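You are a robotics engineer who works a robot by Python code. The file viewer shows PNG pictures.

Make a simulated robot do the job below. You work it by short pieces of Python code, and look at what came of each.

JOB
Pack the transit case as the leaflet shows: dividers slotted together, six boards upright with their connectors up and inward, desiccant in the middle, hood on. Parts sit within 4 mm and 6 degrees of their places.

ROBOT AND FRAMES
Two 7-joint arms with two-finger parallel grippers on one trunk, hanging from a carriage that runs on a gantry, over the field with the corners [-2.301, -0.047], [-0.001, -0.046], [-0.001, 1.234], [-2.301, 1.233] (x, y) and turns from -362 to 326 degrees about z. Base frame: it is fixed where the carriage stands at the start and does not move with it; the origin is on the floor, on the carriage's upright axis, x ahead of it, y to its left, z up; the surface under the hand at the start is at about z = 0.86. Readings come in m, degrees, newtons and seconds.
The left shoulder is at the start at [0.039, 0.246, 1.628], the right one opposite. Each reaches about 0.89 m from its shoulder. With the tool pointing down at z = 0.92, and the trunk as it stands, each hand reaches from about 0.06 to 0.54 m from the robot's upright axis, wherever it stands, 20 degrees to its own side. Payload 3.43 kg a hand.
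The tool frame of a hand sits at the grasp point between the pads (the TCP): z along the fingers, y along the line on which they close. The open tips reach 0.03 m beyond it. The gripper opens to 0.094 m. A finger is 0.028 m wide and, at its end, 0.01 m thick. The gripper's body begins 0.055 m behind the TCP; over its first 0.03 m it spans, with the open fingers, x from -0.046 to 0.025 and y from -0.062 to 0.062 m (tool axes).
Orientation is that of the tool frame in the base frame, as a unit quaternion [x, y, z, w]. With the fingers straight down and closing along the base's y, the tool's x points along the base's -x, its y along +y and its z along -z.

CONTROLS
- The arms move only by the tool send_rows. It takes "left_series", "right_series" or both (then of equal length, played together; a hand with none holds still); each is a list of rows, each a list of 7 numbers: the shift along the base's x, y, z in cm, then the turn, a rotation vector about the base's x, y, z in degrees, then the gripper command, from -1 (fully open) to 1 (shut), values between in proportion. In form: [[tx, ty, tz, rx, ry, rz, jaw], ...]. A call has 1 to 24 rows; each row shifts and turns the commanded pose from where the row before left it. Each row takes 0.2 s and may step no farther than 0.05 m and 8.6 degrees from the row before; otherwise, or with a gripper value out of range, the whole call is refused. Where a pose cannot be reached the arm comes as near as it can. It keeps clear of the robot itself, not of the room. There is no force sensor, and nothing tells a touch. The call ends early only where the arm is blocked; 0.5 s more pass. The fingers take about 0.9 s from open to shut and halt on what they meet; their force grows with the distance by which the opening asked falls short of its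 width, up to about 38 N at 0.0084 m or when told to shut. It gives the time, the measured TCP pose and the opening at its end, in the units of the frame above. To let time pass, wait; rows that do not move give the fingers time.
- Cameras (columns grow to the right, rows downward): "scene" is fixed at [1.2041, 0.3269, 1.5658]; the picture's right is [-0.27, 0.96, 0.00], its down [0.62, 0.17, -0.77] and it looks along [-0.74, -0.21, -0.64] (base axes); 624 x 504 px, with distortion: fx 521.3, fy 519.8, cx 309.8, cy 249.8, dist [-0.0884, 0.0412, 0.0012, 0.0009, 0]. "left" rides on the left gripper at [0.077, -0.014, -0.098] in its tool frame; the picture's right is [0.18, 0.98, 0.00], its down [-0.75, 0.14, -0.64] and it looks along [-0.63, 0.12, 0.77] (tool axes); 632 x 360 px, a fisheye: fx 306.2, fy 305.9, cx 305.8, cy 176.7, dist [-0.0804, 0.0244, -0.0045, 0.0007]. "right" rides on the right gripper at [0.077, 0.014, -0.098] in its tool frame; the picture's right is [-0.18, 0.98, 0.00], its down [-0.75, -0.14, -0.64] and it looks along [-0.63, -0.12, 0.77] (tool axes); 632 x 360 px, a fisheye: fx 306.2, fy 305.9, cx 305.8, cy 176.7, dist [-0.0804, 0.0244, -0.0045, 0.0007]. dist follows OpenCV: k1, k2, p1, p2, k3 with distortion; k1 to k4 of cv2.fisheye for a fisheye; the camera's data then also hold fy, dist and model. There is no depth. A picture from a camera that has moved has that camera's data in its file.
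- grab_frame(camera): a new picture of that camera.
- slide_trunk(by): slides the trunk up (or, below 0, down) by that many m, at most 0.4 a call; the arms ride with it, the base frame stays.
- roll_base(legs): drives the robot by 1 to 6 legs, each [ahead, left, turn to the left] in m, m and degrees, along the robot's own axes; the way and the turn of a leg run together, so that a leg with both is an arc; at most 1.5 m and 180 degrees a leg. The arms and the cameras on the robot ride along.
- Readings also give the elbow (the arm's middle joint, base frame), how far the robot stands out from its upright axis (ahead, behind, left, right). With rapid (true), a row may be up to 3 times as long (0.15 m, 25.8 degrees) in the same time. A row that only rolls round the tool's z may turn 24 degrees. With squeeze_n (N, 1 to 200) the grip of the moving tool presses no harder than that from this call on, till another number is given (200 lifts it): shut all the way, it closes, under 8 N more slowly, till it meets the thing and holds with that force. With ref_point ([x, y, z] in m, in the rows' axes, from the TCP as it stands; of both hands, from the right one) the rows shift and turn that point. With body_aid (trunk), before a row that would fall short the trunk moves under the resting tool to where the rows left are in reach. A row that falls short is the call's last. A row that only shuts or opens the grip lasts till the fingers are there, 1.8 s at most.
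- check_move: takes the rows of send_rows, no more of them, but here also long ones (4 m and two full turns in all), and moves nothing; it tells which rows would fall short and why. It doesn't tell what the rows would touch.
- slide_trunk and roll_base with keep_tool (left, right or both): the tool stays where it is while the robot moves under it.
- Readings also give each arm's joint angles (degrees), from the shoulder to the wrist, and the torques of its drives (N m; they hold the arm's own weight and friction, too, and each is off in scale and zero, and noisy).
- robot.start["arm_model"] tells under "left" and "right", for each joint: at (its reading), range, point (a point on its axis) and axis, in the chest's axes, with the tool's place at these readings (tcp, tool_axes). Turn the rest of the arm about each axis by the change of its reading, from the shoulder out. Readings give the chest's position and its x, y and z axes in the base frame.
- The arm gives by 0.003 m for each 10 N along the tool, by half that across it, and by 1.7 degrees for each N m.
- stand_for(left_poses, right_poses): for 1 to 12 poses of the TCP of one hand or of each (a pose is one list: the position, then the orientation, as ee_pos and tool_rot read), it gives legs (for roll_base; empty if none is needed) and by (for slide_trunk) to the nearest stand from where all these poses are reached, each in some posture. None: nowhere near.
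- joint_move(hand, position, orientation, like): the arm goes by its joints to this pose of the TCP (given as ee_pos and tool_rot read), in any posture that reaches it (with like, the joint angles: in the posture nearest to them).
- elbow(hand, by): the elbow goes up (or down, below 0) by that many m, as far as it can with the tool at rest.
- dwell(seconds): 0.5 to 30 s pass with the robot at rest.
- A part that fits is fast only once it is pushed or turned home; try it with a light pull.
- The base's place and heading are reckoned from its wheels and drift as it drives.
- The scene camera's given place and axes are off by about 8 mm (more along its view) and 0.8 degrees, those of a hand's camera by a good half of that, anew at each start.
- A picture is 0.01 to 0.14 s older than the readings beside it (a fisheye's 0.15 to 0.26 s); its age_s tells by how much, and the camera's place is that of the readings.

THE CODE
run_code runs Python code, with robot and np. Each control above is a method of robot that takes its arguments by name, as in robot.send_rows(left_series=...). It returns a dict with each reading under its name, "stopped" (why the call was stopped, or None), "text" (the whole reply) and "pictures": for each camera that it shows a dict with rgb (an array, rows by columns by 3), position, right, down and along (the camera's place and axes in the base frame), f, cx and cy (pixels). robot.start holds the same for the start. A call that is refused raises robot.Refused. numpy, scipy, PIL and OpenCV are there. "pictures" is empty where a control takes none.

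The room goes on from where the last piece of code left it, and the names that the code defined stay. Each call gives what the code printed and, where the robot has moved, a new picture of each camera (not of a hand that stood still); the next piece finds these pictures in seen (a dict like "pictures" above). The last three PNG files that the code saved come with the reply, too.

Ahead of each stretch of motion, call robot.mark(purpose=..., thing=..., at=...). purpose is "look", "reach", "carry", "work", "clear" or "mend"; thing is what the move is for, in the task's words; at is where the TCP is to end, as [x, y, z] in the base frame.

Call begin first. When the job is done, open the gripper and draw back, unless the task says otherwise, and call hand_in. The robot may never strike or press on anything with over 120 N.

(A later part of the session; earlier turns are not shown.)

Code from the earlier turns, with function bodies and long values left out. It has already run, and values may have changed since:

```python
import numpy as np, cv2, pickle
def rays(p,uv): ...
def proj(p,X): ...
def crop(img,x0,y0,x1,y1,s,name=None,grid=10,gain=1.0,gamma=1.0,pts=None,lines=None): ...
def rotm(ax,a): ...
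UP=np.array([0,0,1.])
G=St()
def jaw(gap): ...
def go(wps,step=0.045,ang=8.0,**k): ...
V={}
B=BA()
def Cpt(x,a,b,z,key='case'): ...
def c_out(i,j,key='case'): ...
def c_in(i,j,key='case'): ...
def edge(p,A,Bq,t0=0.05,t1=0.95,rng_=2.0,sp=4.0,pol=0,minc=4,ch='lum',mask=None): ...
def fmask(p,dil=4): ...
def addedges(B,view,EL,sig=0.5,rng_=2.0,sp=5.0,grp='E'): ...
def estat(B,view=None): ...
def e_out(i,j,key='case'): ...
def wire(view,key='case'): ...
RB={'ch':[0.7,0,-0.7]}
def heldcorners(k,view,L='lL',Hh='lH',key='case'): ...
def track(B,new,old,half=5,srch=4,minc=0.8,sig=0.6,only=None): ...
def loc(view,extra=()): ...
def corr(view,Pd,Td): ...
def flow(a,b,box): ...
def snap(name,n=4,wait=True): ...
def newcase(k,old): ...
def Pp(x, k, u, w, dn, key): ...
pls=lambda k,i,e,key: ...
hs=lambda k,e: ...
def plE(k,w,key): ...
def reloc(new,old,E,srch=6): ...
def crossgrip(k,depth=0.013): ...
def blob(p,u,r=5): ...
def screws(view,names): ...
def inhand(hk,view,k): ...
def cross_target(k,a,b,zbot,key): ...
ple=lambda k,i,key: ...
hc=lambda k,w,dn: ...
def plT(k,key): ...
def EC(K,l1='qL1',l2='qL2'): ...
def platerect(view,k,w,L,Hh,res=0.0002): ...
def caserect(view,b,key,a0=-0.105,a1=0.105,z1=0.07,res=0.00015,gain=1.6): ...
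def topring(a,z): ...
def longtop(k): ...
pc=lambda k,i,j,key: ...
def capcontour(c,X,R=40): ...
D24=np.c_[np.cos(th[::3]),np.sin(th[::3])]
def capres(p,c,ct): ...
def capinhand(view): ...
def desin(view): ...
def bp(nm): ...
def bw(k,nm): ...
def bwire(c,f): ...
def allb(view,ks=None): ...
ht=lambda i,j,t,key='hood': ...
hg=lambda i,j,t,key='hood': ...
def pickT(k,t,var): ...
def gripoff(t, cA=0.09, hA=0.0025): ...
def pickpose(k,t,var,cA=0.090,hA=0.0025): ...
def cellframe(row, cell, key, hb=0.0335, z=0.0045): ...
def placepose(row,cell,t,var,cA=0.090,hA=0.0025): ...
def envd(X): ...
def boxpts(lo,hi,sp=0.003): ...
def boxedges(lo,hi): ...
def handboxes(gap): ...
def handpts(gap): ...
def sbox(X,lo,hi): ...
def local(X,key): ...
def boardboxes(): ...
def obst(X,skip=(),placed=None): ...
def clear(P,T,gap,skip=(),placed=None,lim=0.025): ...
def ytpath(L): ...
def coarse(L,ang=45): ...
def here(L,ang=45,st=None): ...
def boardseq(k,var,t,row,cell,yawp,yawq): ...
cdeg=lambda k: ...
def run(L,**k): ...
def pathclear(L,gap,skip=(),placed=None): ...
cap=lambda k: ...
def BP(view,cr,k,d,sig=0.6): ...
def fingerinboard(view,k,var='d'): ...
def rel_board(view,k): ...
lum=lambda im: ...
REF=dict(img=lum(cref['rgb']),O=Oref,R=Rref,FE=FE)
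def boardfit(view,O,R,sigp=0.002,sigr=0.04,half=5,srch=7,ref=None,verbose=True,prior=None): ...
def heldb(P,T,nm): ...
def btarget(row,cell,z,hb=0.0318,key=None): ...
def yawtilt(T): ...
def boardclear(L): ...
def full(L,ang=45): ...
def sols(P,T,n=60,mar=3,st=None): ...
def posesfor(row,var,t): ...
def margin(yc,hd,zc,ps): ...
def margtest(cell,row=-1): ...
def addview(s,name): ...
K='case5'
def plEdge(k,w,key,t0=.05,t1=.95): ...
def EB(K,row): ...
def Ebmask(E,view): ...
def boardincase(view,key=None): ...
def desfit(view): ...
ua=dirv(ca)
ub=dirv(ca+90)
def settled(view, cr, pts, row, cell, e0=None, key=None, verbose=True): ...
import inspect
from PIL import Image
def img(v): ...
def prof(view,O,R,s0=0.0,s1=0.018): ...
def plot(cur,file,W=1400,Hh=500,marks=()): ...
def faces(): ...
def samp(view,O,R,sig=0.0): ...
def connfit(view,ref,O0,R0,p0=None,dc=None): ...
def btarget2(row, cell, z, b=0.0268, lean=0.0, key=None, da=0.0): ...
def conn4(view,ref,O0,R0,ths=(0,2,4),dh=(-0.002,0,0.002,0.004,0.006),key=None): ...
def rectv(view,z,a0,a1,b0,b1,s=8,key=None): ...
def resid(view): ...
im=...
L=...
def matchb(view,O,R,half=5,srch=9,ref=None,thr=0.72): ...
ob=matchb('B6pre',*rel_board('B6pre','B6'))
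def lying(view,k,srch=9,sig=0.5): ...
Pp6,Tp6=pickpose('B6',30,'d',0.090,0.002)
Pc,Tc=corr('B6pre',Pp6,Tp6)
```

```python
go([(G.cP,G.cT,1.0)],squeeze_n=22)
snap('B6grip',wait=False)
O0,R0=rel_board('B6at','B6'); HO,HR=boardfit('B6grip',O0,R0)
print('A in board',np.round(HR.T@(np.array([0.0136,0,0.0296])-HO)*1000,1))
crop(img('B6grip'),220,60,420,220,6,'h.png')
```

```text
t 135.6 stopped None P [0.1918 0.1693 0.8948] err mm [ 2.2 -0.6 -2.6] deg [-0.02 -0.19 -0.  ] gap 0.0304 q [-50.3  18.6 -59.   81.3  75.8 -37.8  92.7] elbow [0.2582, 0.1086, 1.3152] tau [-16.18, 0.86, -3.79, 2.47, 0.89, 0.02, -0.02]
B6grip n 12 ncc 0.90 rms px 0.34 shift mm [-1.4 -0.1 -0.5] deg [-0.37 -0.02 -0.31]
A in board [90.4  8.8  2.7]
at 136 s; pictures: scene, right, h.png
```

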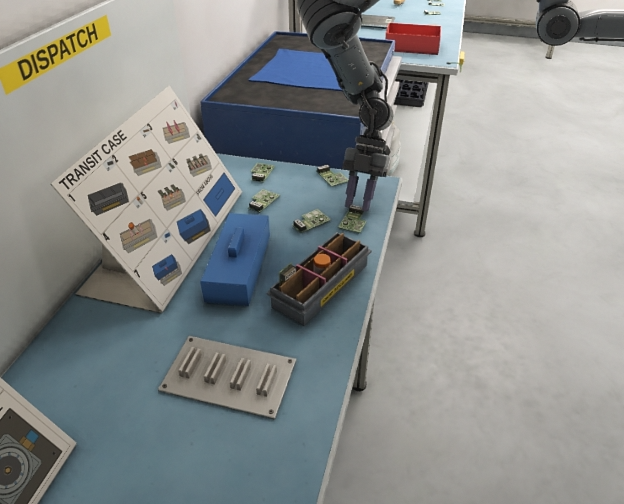

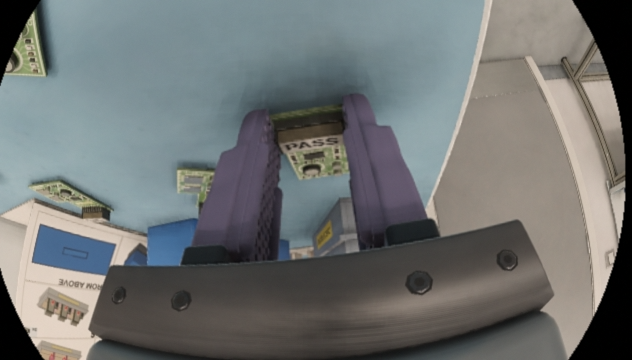

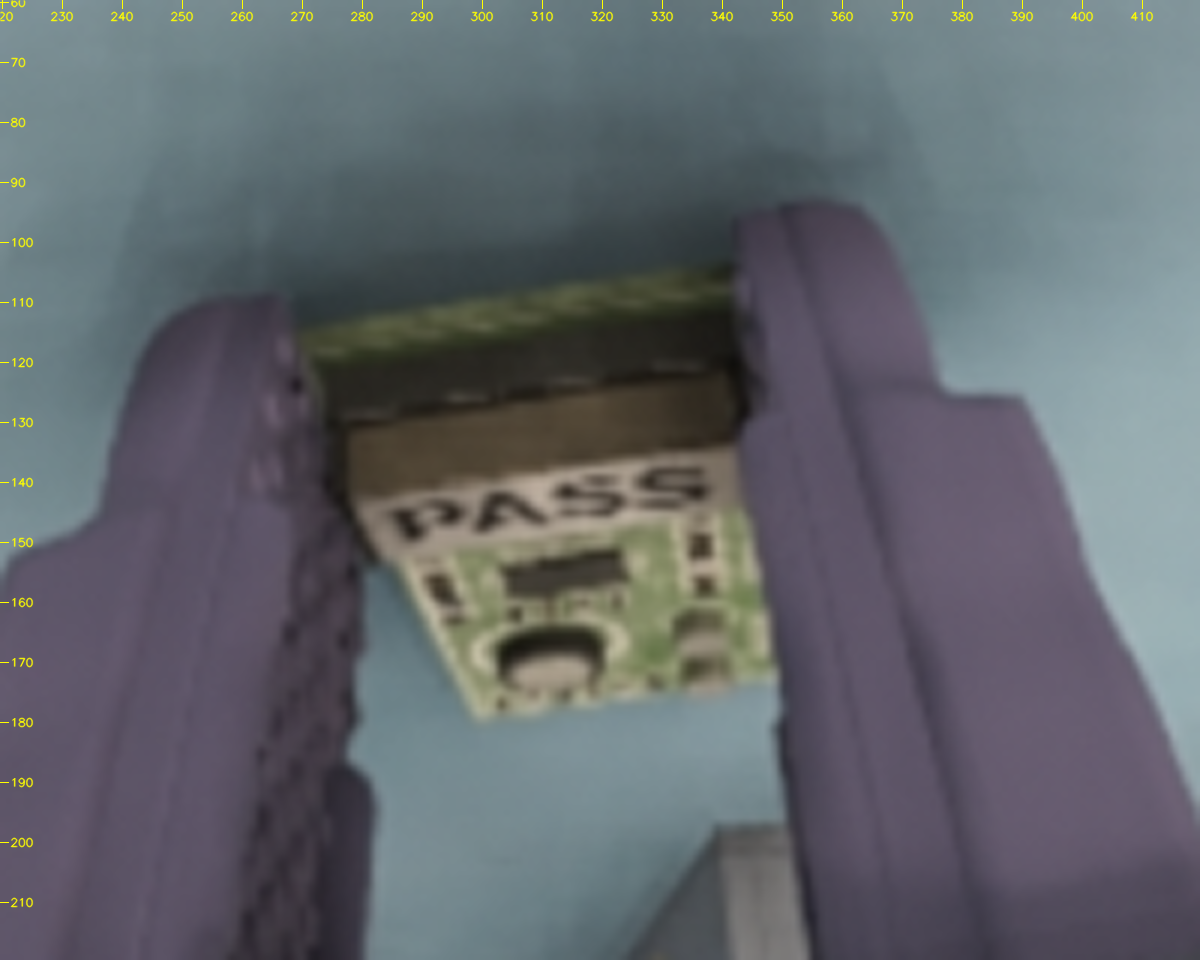

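```python
G.hold='B6'; G.onTable.discard('B6')
def btarget3(row,cell,z,b=0.0281,lean=-1.0,da=0.0,key=None):
    O,R=cellframe(row,cell,key or K,b+0.0035,z); O=O+ua*(da+cell*0.0002); R1=R@rotm((0,1,0),-np.radians(lean)); pv=np.array([0,0,0.0035]); O=O+R@pv-R1@pv
    T=R1@HR.T; return O-T@HO,T
def near(y,ref): return y+360*np.round((ref-y)/360)
Ph,Th=btarget3(-1,0,0.069); yh,th=yawtilt(Th); y0,t0=yawtilt(G.cT); P0=G.cP.copy(); print(Ph,yh,th)
mix=lambda a,b,f:a*(1-f)+b*f
L=[(P0,y0,t0),(P0+UP*0.03,y0,t0,1.0,0.02),(np.r_[mix(P0,Ph,0.2)[:2],0.985],mix(y0,yh,0.25),mix(t0,th,0.25),1.0),(np.r_[mix(P0,Ph,0.5)[:2],1.028],mix(y0,yh,0.65),mix(t0,th,0.65),1.0),(Ph+UP*0.018-ua*0.04,yh,th,1.0),(Ph+UP*0.009-ua*0.008,yh,th,1.0),(Ph,yh,th,1.0)]
print(len(ytpath(L)),'hand:',pathclear(L[1:],0.03),'| board:',boardclear(L[1:-1]),'|',boardclear(L[-2:]))
Pe,Te=btarget3(-1,0,0.0035,0.0251,-2); ye,te_=yawtilt(Te)
print(here(L+[(Pe,ye,te_)])); print(pathclear([(Pe+UP*0.01,ye,te_),(Pe,ye,te_)],0.03),'|',pathclear([(Pe+UP*0.01,ye,te_),(Pe,ye,te_)],0.04))
```

```text
[0.478  0.1478 1.0228] 67.67944315655042 -58.91585236325925
19 hand:  | board: des:11 case:12 | case:7 des:8 p-11:25
8 rows: ok
tip/des:1 tip/case:8 fin/des:11 fin/case:18 | tip/des:3 tip/case:8 fin/des:11 fin/case:18 tip/p-11:20
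at 136 s; pictures: scene
```

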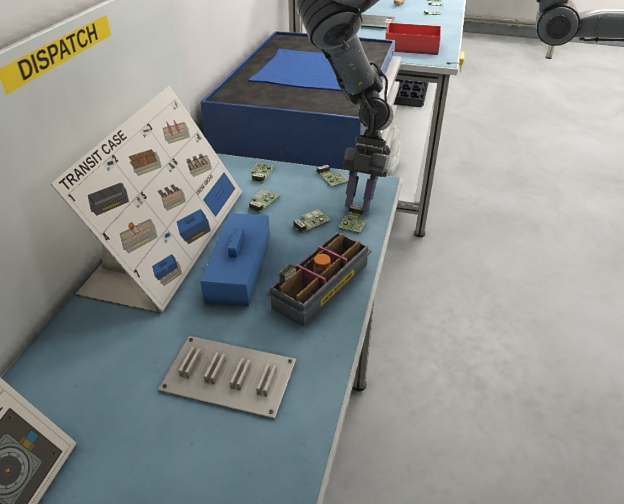

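```python
robot.mark(purpose='carry',thing='board',at=[float(v) for v in Pe])
run(L)
snap('B6hov'); HO,HR=boardfit('B6hov',HO,HR)
crop(img('B6hov'),0,0,632,360,2,'h.png',grid=50,lines=wire('B6hov',K))
```

```text
t 139.8 stopped None P [0.4788 0.1486 1.0214] err mm [ 0.8  0.8 -1.4] deg [-0.16  0.02 -0.24] gap 0.0304 q [-16.1  75.5 -53.9  85.3 -78.4  -3.5  99.1] elbow [0.5497, 0.2672, 1.4299] tau [-2.79, 16.76, 1.83, -0.01, -2.18, 0.12, -0.03]
B6hov n 8 ncc 0.90 rms px 0.30 shift mm [-0.4  0.  -0.2] deg [0.52 0.04 0.68]
at 140 s; pictures: scene, right, h.png
```

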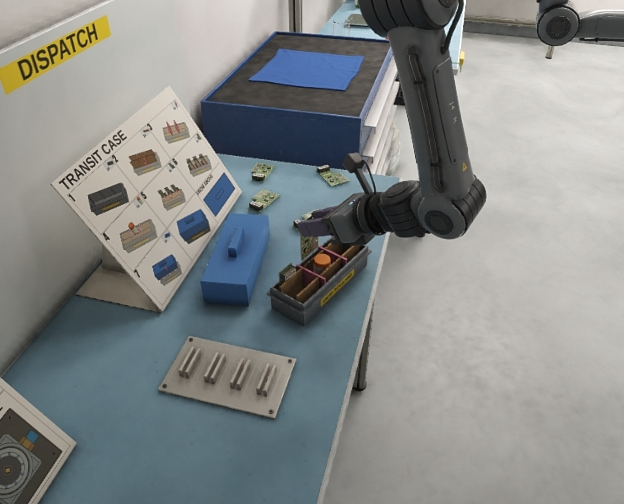

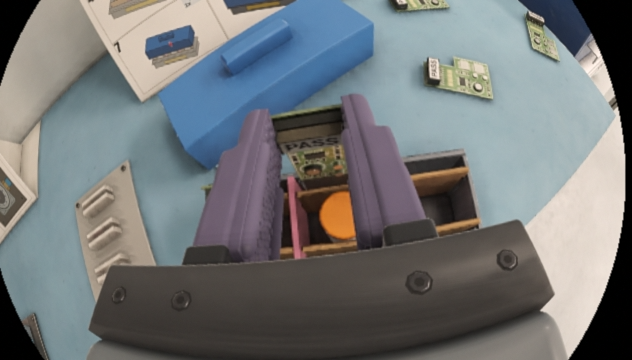

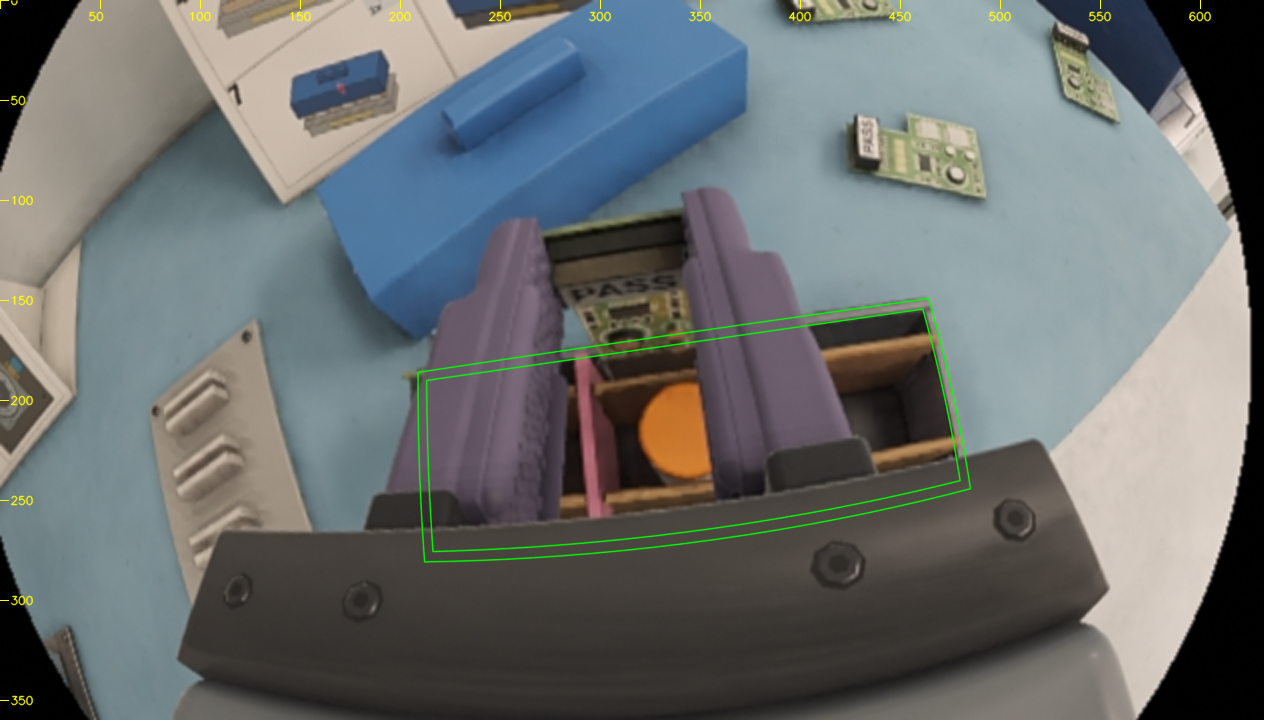

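```python
print([ (o[1],o[5] if len(o)>5 else '') for o in B.obs if o[0]=='B4hov'][:30])
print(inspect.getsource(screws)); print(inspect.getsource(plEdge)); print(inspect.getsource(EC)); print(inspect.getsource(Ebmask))
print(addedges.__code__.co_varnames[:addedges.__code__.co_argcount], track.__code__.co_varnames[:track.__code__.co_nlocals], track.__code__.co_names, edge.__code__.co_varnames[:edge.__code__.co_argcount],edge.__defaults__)
crop(img('B6hov'),270,130,500,270,6,'h.png',lines=wire('B6hov',K))
```

```text
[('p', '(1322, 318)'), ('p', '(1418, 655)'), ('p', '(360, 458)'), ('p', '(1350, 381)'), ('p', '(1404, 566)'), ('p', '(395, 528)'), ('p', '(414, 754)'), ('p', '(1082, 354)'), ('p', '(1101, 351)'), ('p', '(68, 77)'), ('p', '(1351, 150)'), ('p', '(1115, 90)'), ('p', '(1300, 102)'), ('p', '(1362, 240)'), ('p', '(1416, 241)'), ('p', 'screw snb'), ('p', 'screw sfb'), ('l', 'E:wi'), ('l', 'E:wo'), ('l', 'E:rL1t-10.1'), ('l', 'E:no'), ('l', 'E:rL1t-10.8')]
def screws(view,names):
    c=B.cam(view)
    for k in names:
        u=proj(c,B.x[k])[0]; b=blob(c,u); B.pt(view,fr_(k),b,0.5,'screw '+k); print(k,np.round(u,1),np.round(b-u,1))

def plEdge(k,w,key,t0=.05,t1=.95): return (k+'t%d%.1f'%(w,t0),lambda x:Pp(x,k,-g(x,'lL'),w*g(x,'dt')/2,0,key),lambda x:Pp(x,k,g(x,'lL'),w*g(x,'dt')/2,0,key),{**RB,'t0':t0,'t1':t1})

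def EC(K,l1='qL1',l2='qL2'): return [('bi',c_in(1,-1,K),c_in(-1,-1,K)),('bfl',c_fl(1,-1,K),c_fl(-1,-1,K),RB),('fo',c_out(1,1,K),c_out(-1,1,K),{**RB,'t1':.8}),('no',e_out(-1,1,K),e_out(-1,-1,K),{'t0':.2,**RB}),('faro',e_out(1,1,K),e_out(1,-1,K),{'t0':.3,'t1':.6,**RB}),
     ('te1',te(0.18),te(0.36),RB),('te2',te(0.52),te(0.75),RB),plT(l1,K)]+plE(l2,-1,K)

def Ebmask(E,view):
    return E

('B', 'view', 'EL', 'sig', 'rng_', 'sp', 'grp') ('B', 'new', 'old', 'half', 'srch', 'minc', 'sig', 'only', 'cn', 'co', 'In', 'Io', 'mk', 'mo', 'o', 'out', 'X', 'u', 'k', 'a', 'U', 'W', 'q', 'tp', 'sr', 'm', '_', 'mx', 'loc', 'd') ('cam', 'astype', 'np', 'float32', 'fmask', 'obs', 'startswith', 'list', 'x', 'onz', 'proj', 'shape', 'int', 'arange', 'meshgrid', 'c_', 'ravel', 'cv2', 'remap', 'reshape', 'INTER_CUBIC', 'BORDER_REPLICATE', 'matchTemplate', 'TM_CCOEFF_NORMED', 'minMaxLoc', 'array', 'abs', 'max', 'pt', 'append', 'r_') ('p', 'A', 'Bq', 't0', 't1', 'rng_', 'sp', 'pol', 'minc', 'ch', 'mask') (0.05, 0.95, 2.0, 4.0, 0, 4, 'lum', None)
at 140 s; pictures: h.png
```

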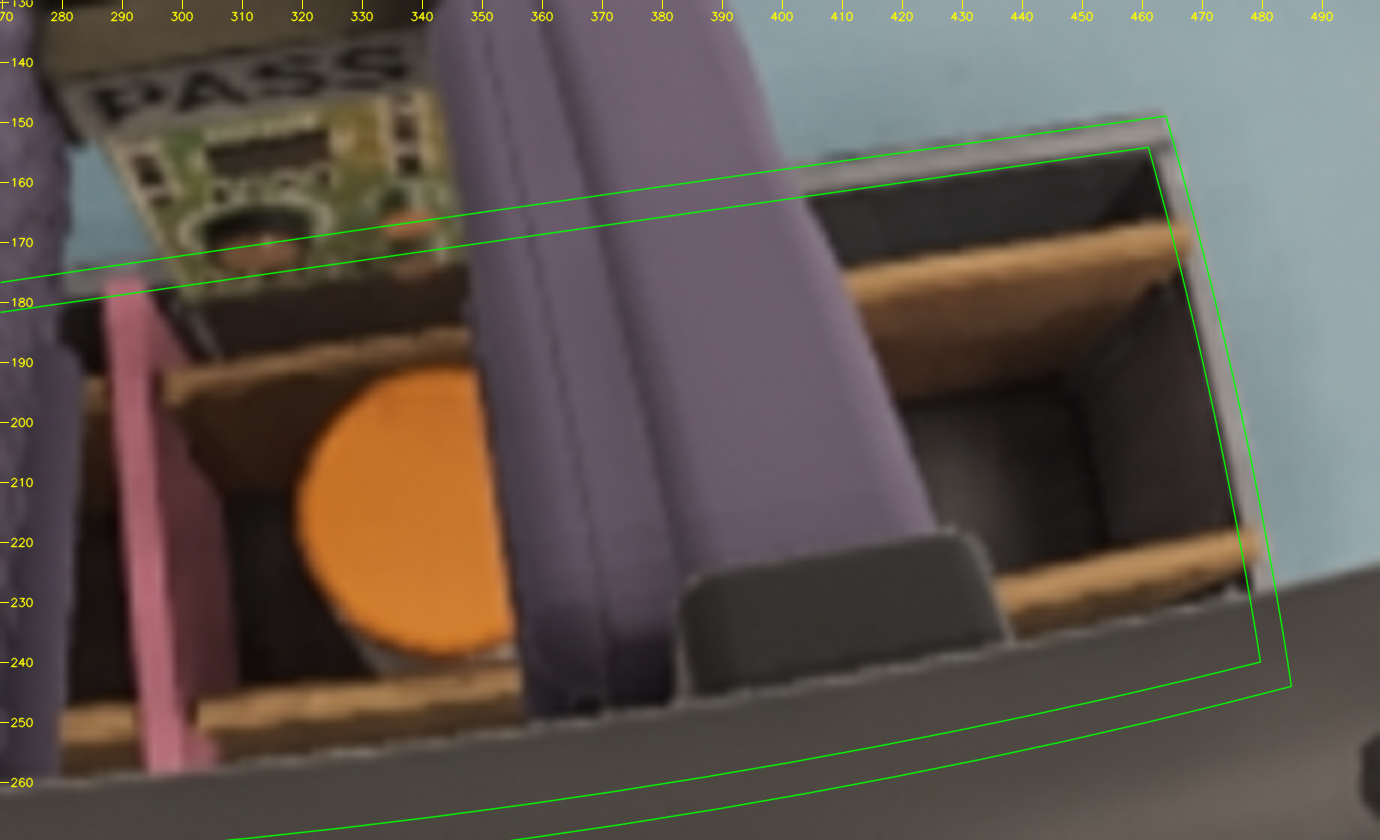

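```python
def Eback(rw,rd,key=None,rf=()):
    key=key or K; E=[]
    for i,(t0,t1) in enumerate(rw): E+=[('wi%d'%i,c_in(-1,-1,key),c_in(1,-1,key),{'t0':t0,'t1':t1}),('wo%d'%i,c_out(-1,-1,key),c_out(1,-1,key),{**RB,'t0':t0,'t1':t1})]
    for (t0,t1) in rd: E.append(plEdge('rL1',-1,key,t0,t1))
    for (t0,t1) in rf: E.append(plEdge('rL2',-1,key,t0,t1))
    return E+[('no',e_out(-1,1,key),e_out(-1,-1,key),{**RB,'t0':.35,'t1':.9})]
reloc('B6hov','B4hov',Eback([(0.04,0.26)],[(0.04,0.25),(0.5,0.63)],rf=[(0.04,0.2),(0.48,0.63)]))
for r in resid('B6hov'): print(r[0],np.round(r[1],1),end=' ; ')
print(); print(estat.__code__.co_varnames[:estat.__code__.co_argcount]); estat(B,'B6hov') if estat.__code__.co_argcount==2 else None
boardincase('B6hov')
im=rectv('B6hov',61.2,-110,110,-45,30,6)
for b in (-21.75,-18.05,18.45,22.15): im[int((b+45)*6),::3]=(0,255,0)
for a in (32,36): im[::3,int((110-a)*6)]=(0,255,0)
Image.fromarray(im).save('h.png')
```

```text
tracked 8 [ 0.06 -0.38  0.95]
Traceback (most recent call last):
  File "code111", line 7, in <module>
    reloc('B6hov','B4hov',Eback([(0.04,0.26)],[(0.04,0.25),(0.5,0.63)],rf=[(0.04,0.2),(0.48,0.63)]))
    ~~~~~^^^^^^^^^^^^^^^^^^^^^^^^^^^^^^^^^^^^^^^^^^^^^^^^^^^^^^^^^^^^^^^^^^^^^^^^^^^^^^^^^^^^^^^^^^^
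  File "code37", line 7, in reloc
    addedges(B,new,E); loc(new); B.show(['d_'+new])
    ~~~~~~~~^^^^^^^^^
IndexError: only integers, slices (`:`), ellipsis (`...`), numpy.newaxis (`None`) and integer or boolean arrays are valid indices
at 140 s; pictures: none, as the robot has not moved
```

```python
import traceback
E=Eback([(0.04,0.26)],[(0.04,0.25),(0.5,0.63)],rf=[(0.04,0.2),(0.48,0.63)])
for e in E:
    try: addedges(B,'B6hov',[e]); print(e[0],'ok')
    except Exception as ex:
        tb=traceback.extract_tb(ex.__traceback__); print(e[0],[(f_.name,f_.lineno) for f_ in tb],ex)
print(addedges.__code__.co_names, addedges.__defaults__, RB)
```

```text
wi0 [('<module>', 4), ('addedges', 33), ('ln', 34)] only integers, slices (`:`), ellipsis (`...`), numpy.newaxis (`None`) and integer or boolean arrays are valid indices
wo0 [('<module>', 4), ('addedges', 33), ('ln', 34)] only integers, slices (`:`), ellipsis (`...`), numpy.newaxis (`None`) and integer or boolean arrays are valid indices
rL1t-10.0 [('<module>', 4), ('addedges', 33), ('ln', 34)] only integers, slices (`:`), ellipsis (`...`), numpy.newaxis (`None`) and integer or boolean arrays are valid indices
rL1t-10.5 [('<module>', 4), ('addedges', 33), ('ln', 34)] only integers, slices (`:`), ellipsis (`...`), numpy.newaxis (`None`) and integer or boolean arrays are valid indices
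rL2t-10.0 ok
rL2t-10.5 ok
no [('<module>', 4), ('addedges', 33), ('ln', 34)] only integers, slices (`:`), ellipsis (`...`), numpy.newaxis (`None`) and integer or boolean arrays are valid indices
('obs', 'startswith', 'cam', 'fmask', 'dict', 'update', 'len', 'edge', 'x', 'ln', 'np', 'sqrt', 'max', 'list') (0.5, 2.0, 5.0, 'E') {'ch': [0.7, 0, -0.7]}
at 140 s; pictures: none, as the robot has not moved
```

```python
import dis
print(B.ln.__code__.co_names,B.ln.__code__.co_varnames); dis.dis(B.ln)
```

```text
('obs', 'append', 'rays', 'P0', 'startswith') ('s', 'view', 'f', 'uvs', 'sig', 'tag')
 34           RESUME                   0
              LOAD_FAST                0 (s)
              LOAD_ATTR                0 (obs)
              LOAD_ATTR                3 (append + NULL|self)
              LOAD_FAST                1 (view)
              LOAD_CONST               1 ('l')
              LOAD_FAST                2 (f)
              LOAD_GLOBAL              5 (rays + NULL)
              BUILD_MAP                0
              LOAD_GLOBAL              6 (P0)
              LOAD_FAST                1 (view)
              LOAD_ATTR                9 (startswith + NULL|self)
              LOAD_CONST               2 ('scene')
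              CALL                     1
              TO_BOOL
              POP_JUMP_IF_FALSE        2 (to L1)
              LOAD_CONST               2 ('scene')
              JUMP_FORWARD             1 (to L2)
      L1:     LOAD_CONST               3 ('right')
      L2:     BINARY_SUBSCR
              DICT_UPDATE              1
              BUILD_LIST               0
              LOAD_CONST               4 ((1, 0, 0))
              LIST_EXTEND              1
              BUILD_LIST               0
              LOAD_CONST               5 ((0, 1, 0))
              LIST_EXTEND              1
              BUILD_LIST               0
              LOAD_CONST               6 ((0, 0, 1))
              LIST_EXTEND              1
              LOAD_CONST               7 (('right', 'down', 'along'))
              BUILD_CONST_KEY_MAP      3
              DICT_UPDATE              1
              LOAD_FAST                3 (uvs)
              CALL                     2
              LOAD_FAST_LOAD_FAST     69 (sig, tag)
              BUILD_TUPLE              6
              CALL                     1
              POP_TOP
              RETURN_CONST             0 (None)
at 140 s; pictures: none, as the robot has not moved
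```

```python
P0=robot.start['pictures']; print(P0.keys())
import types
def gl(code):
    s={i.argval for i in dis.get_instructions(code) if i.opname=='LOAD_GLOBAL'}
    for c in code.co_consts:
        if isinstance(c,types.CodeType): s|=gl(c)
    return s
use={}
for n,fn in list(globals().items())+[('B.'+n,f_) for n,f_ in vars(type(B)).items()]:
    if isinstance(fn,types.FunctionType) and fn.__globals__ is globals():
        for s in gl(fn.__code__): use.setdefault(s,[]).append(n)
print({s:u[:4] for s,u in use.items() if s in globals() and not callable(globals()[s]) and not isinstance(globals()[s],types.ModuleType)})
print({s:use[s] for s in ('f','img','plot','prof','faces','samp','near','mix','resid') if s in use})
```

```text
dict_keys(['scene', 'right', 'left'])
{'robot': ['avg', 'check', 'send', 'snap'], '_PT': ['fk', 'bfk'], 'AM': ['fk', 'ik', 'bfk', 'bik'], '_AX': ['fk', 'bfk'], 'rng': ['mkseeds', 'handpts'], 'H': ['upd', 'check', 'report', 'send'], 'G': ['upd', 'sync', 'mkrows', 'report'], 'MR': ['toolpose', 'handpts', 'B.handcam'], 'MP': ['toolpose', 'handpts', 'B.handcam'], 'B': ['fr_', 'P_', 'wire', 'dwire'], 'UP': ['f', 'cellframe', 'boardseq', 'posesfor'], 'RB': ['sil', 'botE', 'Cside', 'hE'], 'V': ['addview', 'hE', 'hwire', '_snap'], 'c': ['topring', 'longtop'], 'x': ['topring', 'longtop'], 'K': ['topring', 'longtop', 'desin', 'placepose'], 'th': ['capres'], 'D24': ['capres'], 'DES': ['desin'], 'hD': ['desin'], 'cl': ['allb'], 'CAMB': ['handpts'], 'REF': ['boardfit', 'matchb'], 'HR': ['heldb', 'btarget', 'boardclear', 'heldwire'], 'HO': ['heldb', 'btarget', 'boardclear', 'heldwire'], 'yf': ['margtest'], 'tq': ['margtest'], 'yb': ['margtest'], 'FC': ['samp'], 'ua': ['btarget2', 'btarget3'], 'P0': ['B.handcam', 'B.cam', 'B.ln']}
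{'img': ['rectv'], 'samp': ['connfit', 'conn4']}
at 140 s; pictures: none, as the robot has not moved
```

```python
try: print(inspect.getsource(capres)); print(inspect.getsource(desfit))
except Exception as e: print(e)
print(np.shape(D24))
addedges(B,'B6hov',E); loc('B6hov'); B.show(['d_B6hov','d_B4hov'])
for r in resid('B6hov'): print(r[0],np.round(r[1],1),end=' ; ')
print(); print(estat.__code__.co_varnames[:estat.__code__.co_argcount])
try: estat(B,'B6hov')
except Exception as e: print(e)
boardincase('B6hov')
def showtop(view,file='h.png',z=61.2):
    im=rectv(view,z,-110,110,-45,30,6)
    for b in (-21.75,-18.05,18.45,22.15): im[int((b+45)*6),::3]=(0,255,0)
    for a in (32,36,-31.4,-35.4): im[::3,int((110-a)*6)]=(0,255,0)
    Image.fromarray(im).save(file)
showtop('B6hov')
```

```text
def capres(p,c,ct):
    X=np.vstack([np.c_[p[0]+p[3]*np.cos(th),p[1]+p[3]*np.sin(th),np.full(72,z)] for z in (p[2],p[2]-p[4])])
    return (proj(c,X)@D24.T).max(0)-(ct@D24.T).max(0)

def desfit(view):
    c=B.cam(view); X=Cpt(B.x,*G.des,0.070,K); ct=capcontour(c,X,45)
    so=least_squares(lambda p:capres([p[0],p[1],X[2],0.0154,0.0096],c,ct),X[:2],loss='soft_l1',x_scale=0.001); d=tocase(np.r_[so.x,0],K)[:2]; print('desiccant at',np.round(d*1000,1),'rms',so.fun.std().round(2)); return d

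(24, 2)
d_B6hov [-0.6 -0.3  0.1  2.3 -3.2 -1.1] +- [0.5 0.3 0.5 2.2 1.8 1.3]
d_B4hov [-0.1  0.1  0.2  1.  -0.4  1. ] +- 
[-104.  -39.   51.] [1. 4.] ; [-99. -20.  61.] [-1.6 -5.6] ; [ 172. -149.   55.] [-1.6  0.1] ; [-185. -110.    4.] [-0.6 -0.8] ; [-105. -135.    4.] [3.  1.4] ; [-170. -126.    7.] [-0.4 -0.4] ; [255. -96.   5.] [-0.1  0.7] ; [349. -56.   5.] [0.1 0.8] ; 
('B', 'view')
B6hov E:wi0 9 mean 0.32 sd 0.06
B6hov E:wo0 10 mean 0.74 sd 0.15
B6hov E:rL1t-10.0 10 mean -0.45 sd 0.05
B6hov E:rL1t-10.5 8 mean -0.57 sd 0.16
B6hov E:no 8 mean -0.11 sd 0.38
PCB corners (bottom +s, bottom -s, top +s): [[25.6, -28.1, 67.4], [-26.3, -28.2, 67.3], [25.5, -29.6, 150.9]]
at 140 s; pictures: h.png
```

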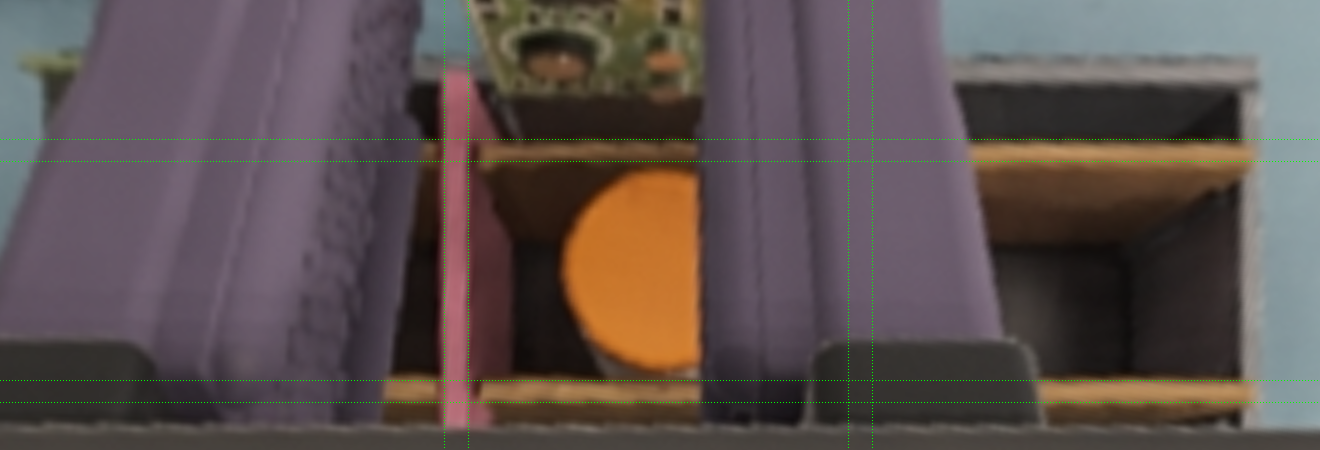

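```python
th=np.radians(np.arange(72)*5.0)
W=[corr('B6hov',*btarget3(-1,0,z,b,l)) for z,b,l in ((0.045,0.0274,-1.2),(0.022,0.0273,-1.8),(0.0105,0.0264,-2.0))]
go([(W[0][0],W[0][1],1.0,0.012),(W[1][0],W[1][1],1.0,0.012),(W[2][0],W[2][1],1.0,0.006)])
snap('B6low')
t=track(B,'B6low','B4low',srch=7); print(len(t),t.mean(0)); loc('B6low'); B.show(['d_B6low'])
boardincase('B6low')
crop(img('B6low'),0,0,632,360,2,'h.png',grid=50,lines=wire('B6low',K))
```

```text
t 141.8 stopped None P [0.478  0.1479 0.9636] err mm [-0.6  0.1 -2.9] deg [ 0.11 -0.19  0.28] gap 0.0304 q [-11.6  65.6 -55.9  70.6 -78.   -7.4  92.2] elbow [0.5258, 0.2715, 1.3748] tau [-2.34, 17.24, 1.97, -0.81, -2.12, -0.02, 0.05]
8 [ 1.     -0.4375  0.9468]
d_B6low [ 0.5 -0.3  1.2  3.4  0.1  0.5] +- [0.5 0.3 0.5 2.2 1.7 1.4]
PCB corners (bottom +s, bottom -s, top +s): [[27.4, -26.3, 10.1], [-24.5, -26.9, 10.1], [27.5, -29.6, 93.6]]
at 142 s; pictures: scene, right, h.png
```

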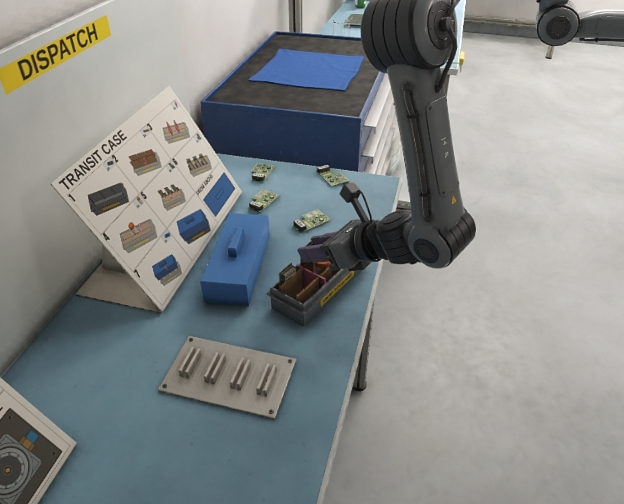

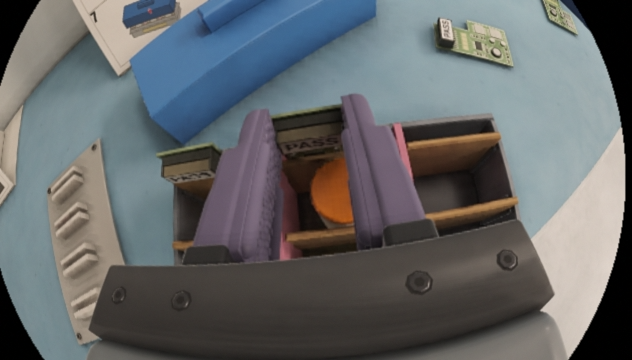

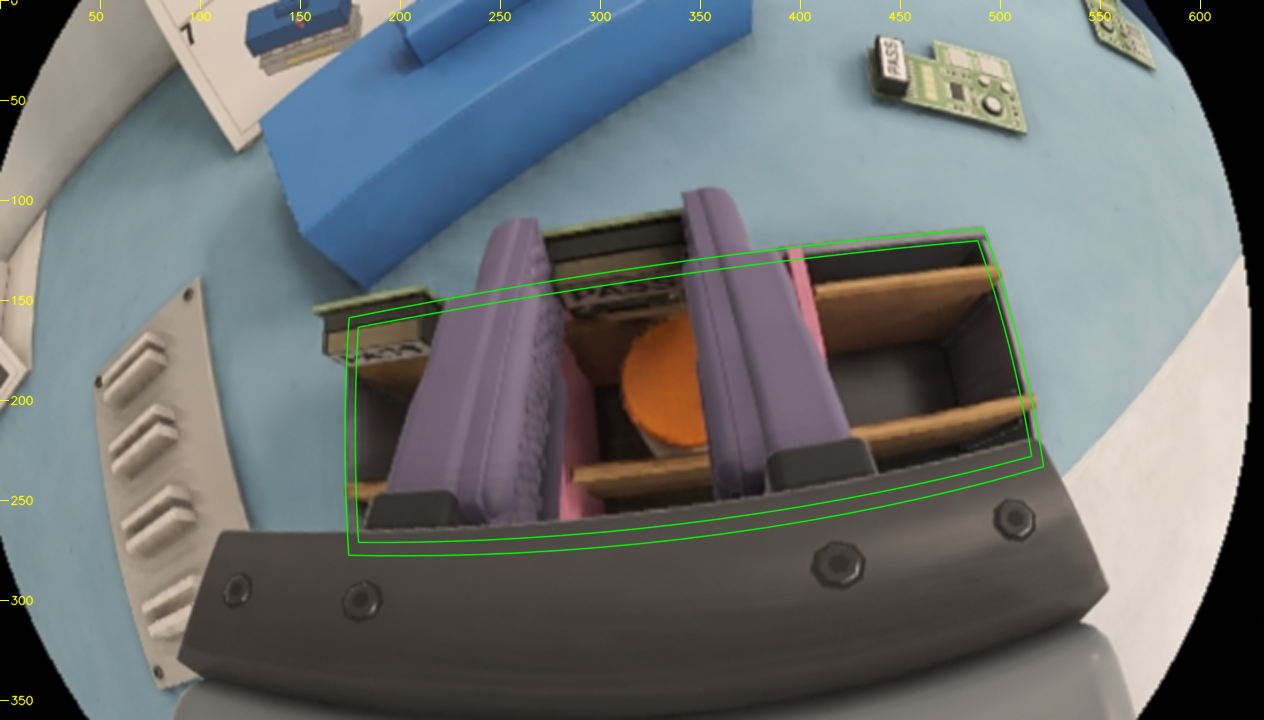

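```python
Xc=lambda a,b,z,key=None:(lambda x:Cpt(x,a/1000,b/1000,z/1000,key or K))
E=Eback([(0.04,0.27)],[(0.04,0.28)],rf=[(0.04,0.2),(0.47,0.63)])+[('faro',e_out(1,-1,K),e_out(1,1,K),{**RB,'t0':.3,'t1':.65})]
addedges(B,'B6low',E); loc('B6low'); B.show(['d_B6low']); estat(B,'B6low')
for r in resid('B6low'): print(r[0],np.round(r[1],1),end=' ; ')
print(); boardincase('B6low'); _=conn4('B6low','B6hov',HO,HR)
showtop('B6low')
def topview(view,file='s.png',row=-1,z=87):
    b0=-45 if row<0 else -5; im=rectv(view,z,-110,110,b0,b0+50,6)
    for b in (28.4,25.7,22.1): im[int((row*b-b0)*6),::4]=(255,0,255)
    for c_ in (-1,0,1):
        for s_ in (25.95,-9.05): im[::4,int((110-(c_*68.2-row*s_))*6)]=(255,0,255)
    if file: Image.fromarray(im).save(file)
    return im
topview('B6low')
```

```text
d_B6low [ 1.3 -0.2  1.2  3.1  0.9 -1.5] +- [0.2 0.2 0.2 1.9 1.6 1.2]
B6low E:wo0 14 mean 0.32 sd 0.11
B6low E:rL1t-10.0 15 mean -0.13 sd 0.13
B6low E:no 14 mean 0.08 sd 0.19
B6low E:faro 9 mean -0.03 sd 0.11
[-104.  -39.   51.] [ 1.7 -2.2] ; [-99. -20.  61.] [ 0.9 -3.4] ; [-35. -33.  62.] [-2.9 -0.2] ; [-185. -110.    4.] [-0.1  0.4] ; [-105. -135.    4.] [ 0.4 -0.3] ; [-170. -126.    7.] [0.2 0.7] ; [255. -96.   5.] [0.1 0.3] ; [349. -56.   5.] [0.2 0.2] ; 
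PCB corners (bottom +s, bottom -s, top +s): [[28.0, -26.0, 10.1], [-23.8, -26.5, 10.2], [28.2, -29.2, 93.6]]
B6low shift [0. 0. 0.] deg [ 0. -0.] rms 0.26 foot [  2.1 -26.2  10.1] top [  2.2 -29.4  93.7] lean 2.2
at 142 s; pictures: h.png, s.png
```

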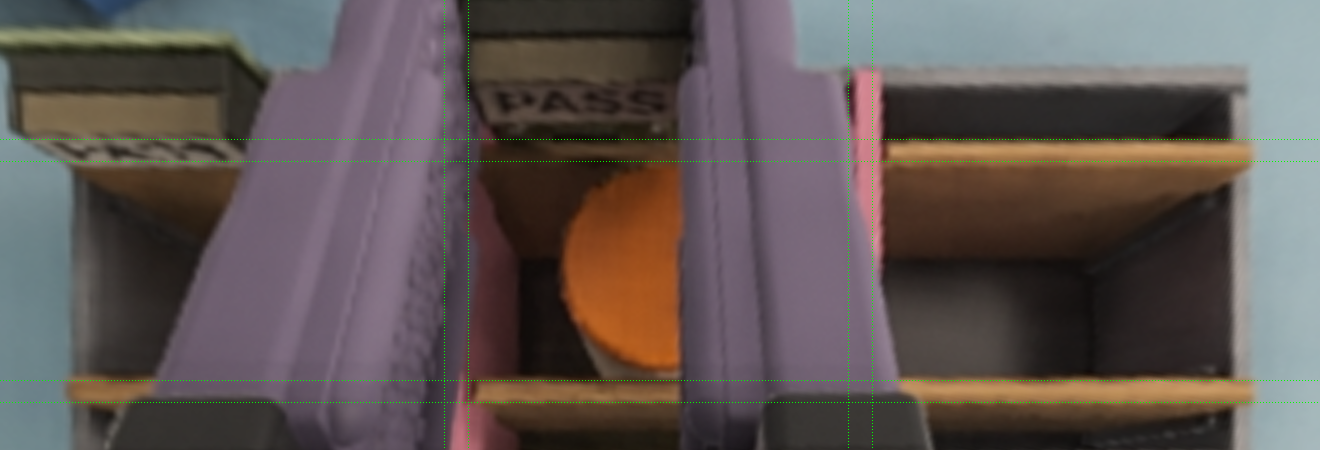

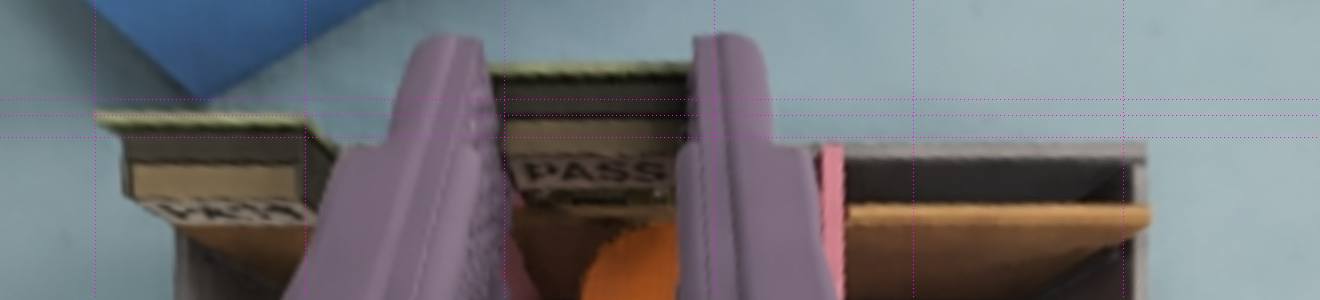

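```python
Pc,Tc=corr('B6low',*btarget3(-1,0,0.0034,0.0251,-2.0,da=-0.0002)); print(np.round(np.array([ua,ub,UP])@(Pc-G.cP)*1000,1))
go([(mix(G.cP,Pc,0.8)+UP*0.0015,Tc,1.0),(Pc,Tc,1.0)])
snap('B6home'); t=track(B,'B6home','B6low',srch=7); loc('B6home'); addedges(B,'B6home',E); loc('B6home'); B.show(['d_B6home']); estat(B,'B6home')
boardincase('B6home'); topview('B6home','h.png')
```

```text
[-2.1  1.4 -6.8]
t 143.0 stopped None P [0.4769 0.1482 0.9571] err mm [-0.3 -1.6 -2.6] deg [ 0.16 -0.2   0.29] gap 0.0304 q [-10.8  64.3 -56.1  68.7 -78.2  -7.4  91.7] elbow [0.5226, 0.2722, 1.3653] tau [-2.06, 16.22, 1.86, -0.86, -2.05, 0.05, 0.0]
d_B6home [ 0.2  0.3  0.7  4.6 -0.4 -0.5] +- [0.2 0.2 0.1 1.9 1.6 1.2]
B6home E:wo0 15 mean 0.31 sd 0.10
B6home E:rL1t-10.0 16 mean -0.13 sd 0.15
B6home E:no 14 mean 0.11 sd 0.31
B6home E:faro 9 mean -0.02 sd 0.10
PCB corners (bottom +s, bottom -s, top +s): [[24.9, -25.2, 3.4], [-26.9, -25.2, 3.5], [25.0, -28.5, 86.9]]
at 144 s; pictures: scene, right, h.png
```

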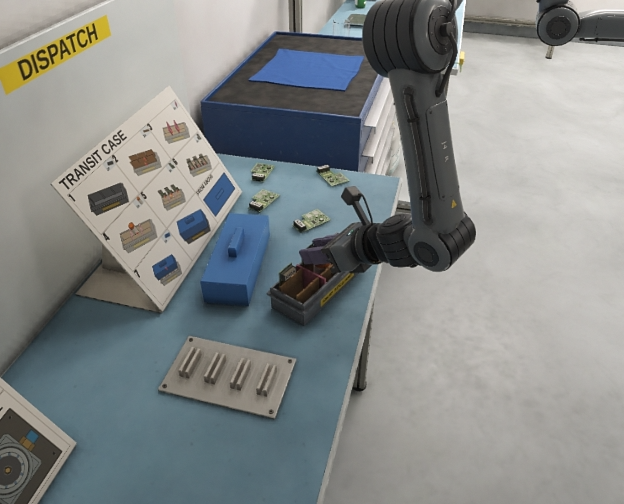

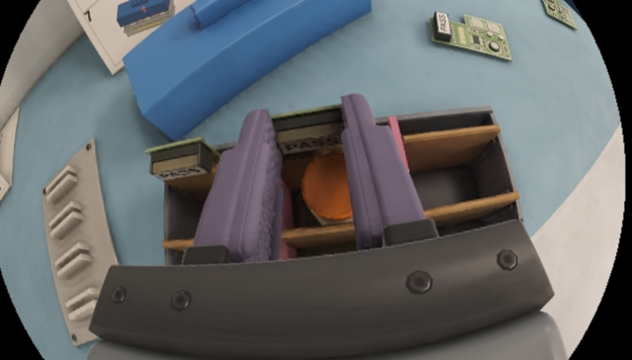

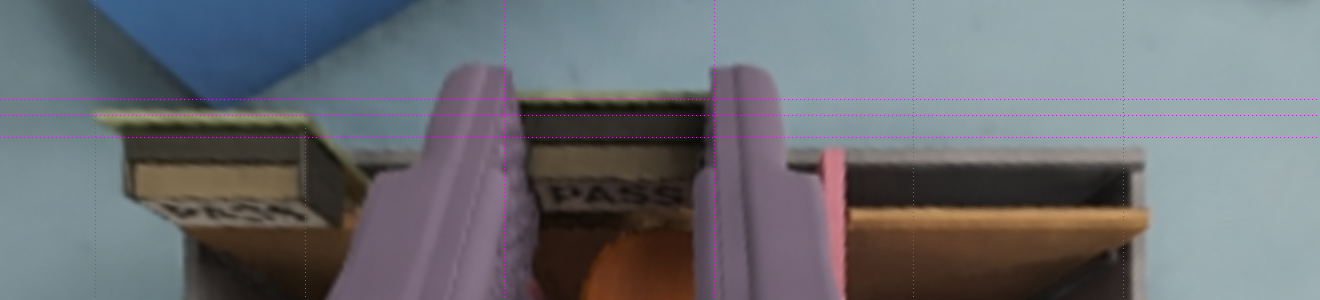

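```python
Pc=G.cP+ub*0.0009+ua*0.0007
go([(Pc,G.cT,1.0)])
snap('B6h2'); t=track(B,'B6h2','B6home',srch=7); loc('B6h2'); addedges(B,'B6h2',E); loc('B6h2'); B.show(['d_B6h2']); estat(B,'B6h2')
boardincase('B6h2'); topview('B6h2','h.png')
for a_,b_ in zip(resid('B6home'),resid('B6h2')): print(a_[0],np.round(b_[1]-a_[1],1),end=' ; ')
```

```text
t 144.2 stopped None P [0.4781 0.1491 0.9581] err mm [-0.1 -1.3 -1.6] deg [ 0.1  -0.06 -0.17] gap 0.0304 q [-10.6  64.2 -56.   68.1 -78.5  -7.   91.4] elbow [0.5226, 0.2722, 1.3653] tau [-2.66, 15.69, 2.31, -0.11, -2.15, 0.08, 0.03]
d_B6h2 [ 0.7 -0.5  0.8  6.5 -0.5 -0.7] +- [0.2 0.2 0.1 1.9 1.6 1.2]
B6h2 E:wi0 3 mean 1.12 sd 0.02
B6h2 E:wo0 15 mean 0.07 sd 0.11
B6h2 E:rL1t-10.0 16 mean -0.33 sd 0.15
B6h2 E:no 14 mean 0.15 sd 0.33
B6h2 E:faro 9 mean -0.03 sd 0.13
PCB corners (bottom +s, bottom -s, top +s): [[25.1, -25.2, 3.4], [-26.8, -25.0, 3.5], [25.3, -28.4, 86.9]]
[-104.  -39.   51.] [-0.1 -0.2] ; [-99. -20.  61.] [-0.1 -0.3] ; [-35. -33.  62.] [-0.2 -0.4] ; [-185. -110.    4.] [0.3 0.4] ; [-105. -135.    4.] [ 0.2 -0. ] ; [-170. -126.    7.] [0.4 0.4] ; [255. -96.   5.] [-0.1  0.4] ; [349. -56.   5.] [0.1 0.1] ;
at 145 s; pictures: scene, h.png
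```

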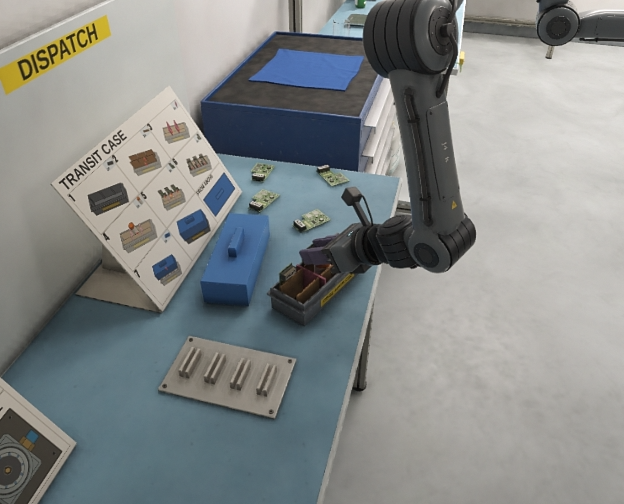

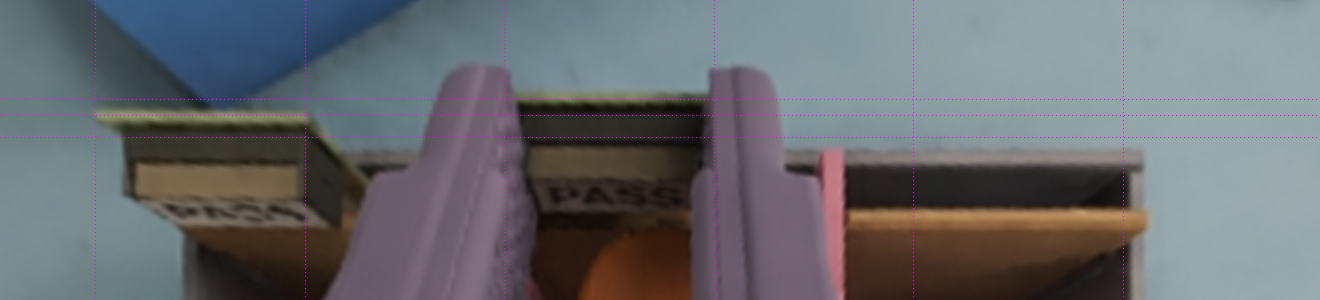

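```python
robot.mark(purpose='clear',thing='board (middle cell of the back row)',at=[float(v) for v in G.cP+UP*0.035])
go([(G.cP,G.cT,jaw(0.040))])
snap('B6rel'); t=track(B,'B6rel','B6h2',srch=7); loc('B6rel'); addedges(B,'B6rel',E); loc('B6rel'); B.show(['d_B6rel']); estat(B,'B6rel')
O6,R6=conn4('B6rel','B6h2',HO,HR); topview('B6rel','h.png')
```

```text
t 145.4 stopped None P [0.4777 0.1493 0.9579] err mm [-0.5 -1.1 -1.8] deg [ 0.04 -0.04  0.01] gap 0.0401 q [-10.6  64.1 -56.1  68.2 -78.5  -7.2  91.5] elbow [0.5224, 0.275, 1.3627] tau [-2.37, 16.16, 1.76, -0.74, -2.15, 0.08, -0.02]
d_B6rel [ 0.8 -0.6  0.8  6.4 -0.2 -0.6] +- [0.2 0.2 0.1 1.9 1.6 1.2]
B6rel E:wo0 15 mean 0.22 sd 0.09
B6rel E:rL1t-10.0 15 mean -0.14 sd 0.15
B6rel E:no 14 mean 0.16 sd 0.35
B6rel E:faro 9 mean -0.04 sd 0.11
B6rel shift [-3.41  3.08 -0.13] deg [ 3.09 -9.22] rms 1.30 foot [  2.8 -37.5   1.5] top [  2.8 -27.3  84.5] lean 7.0
at 146 s; pictures: scene, right, h.png
```

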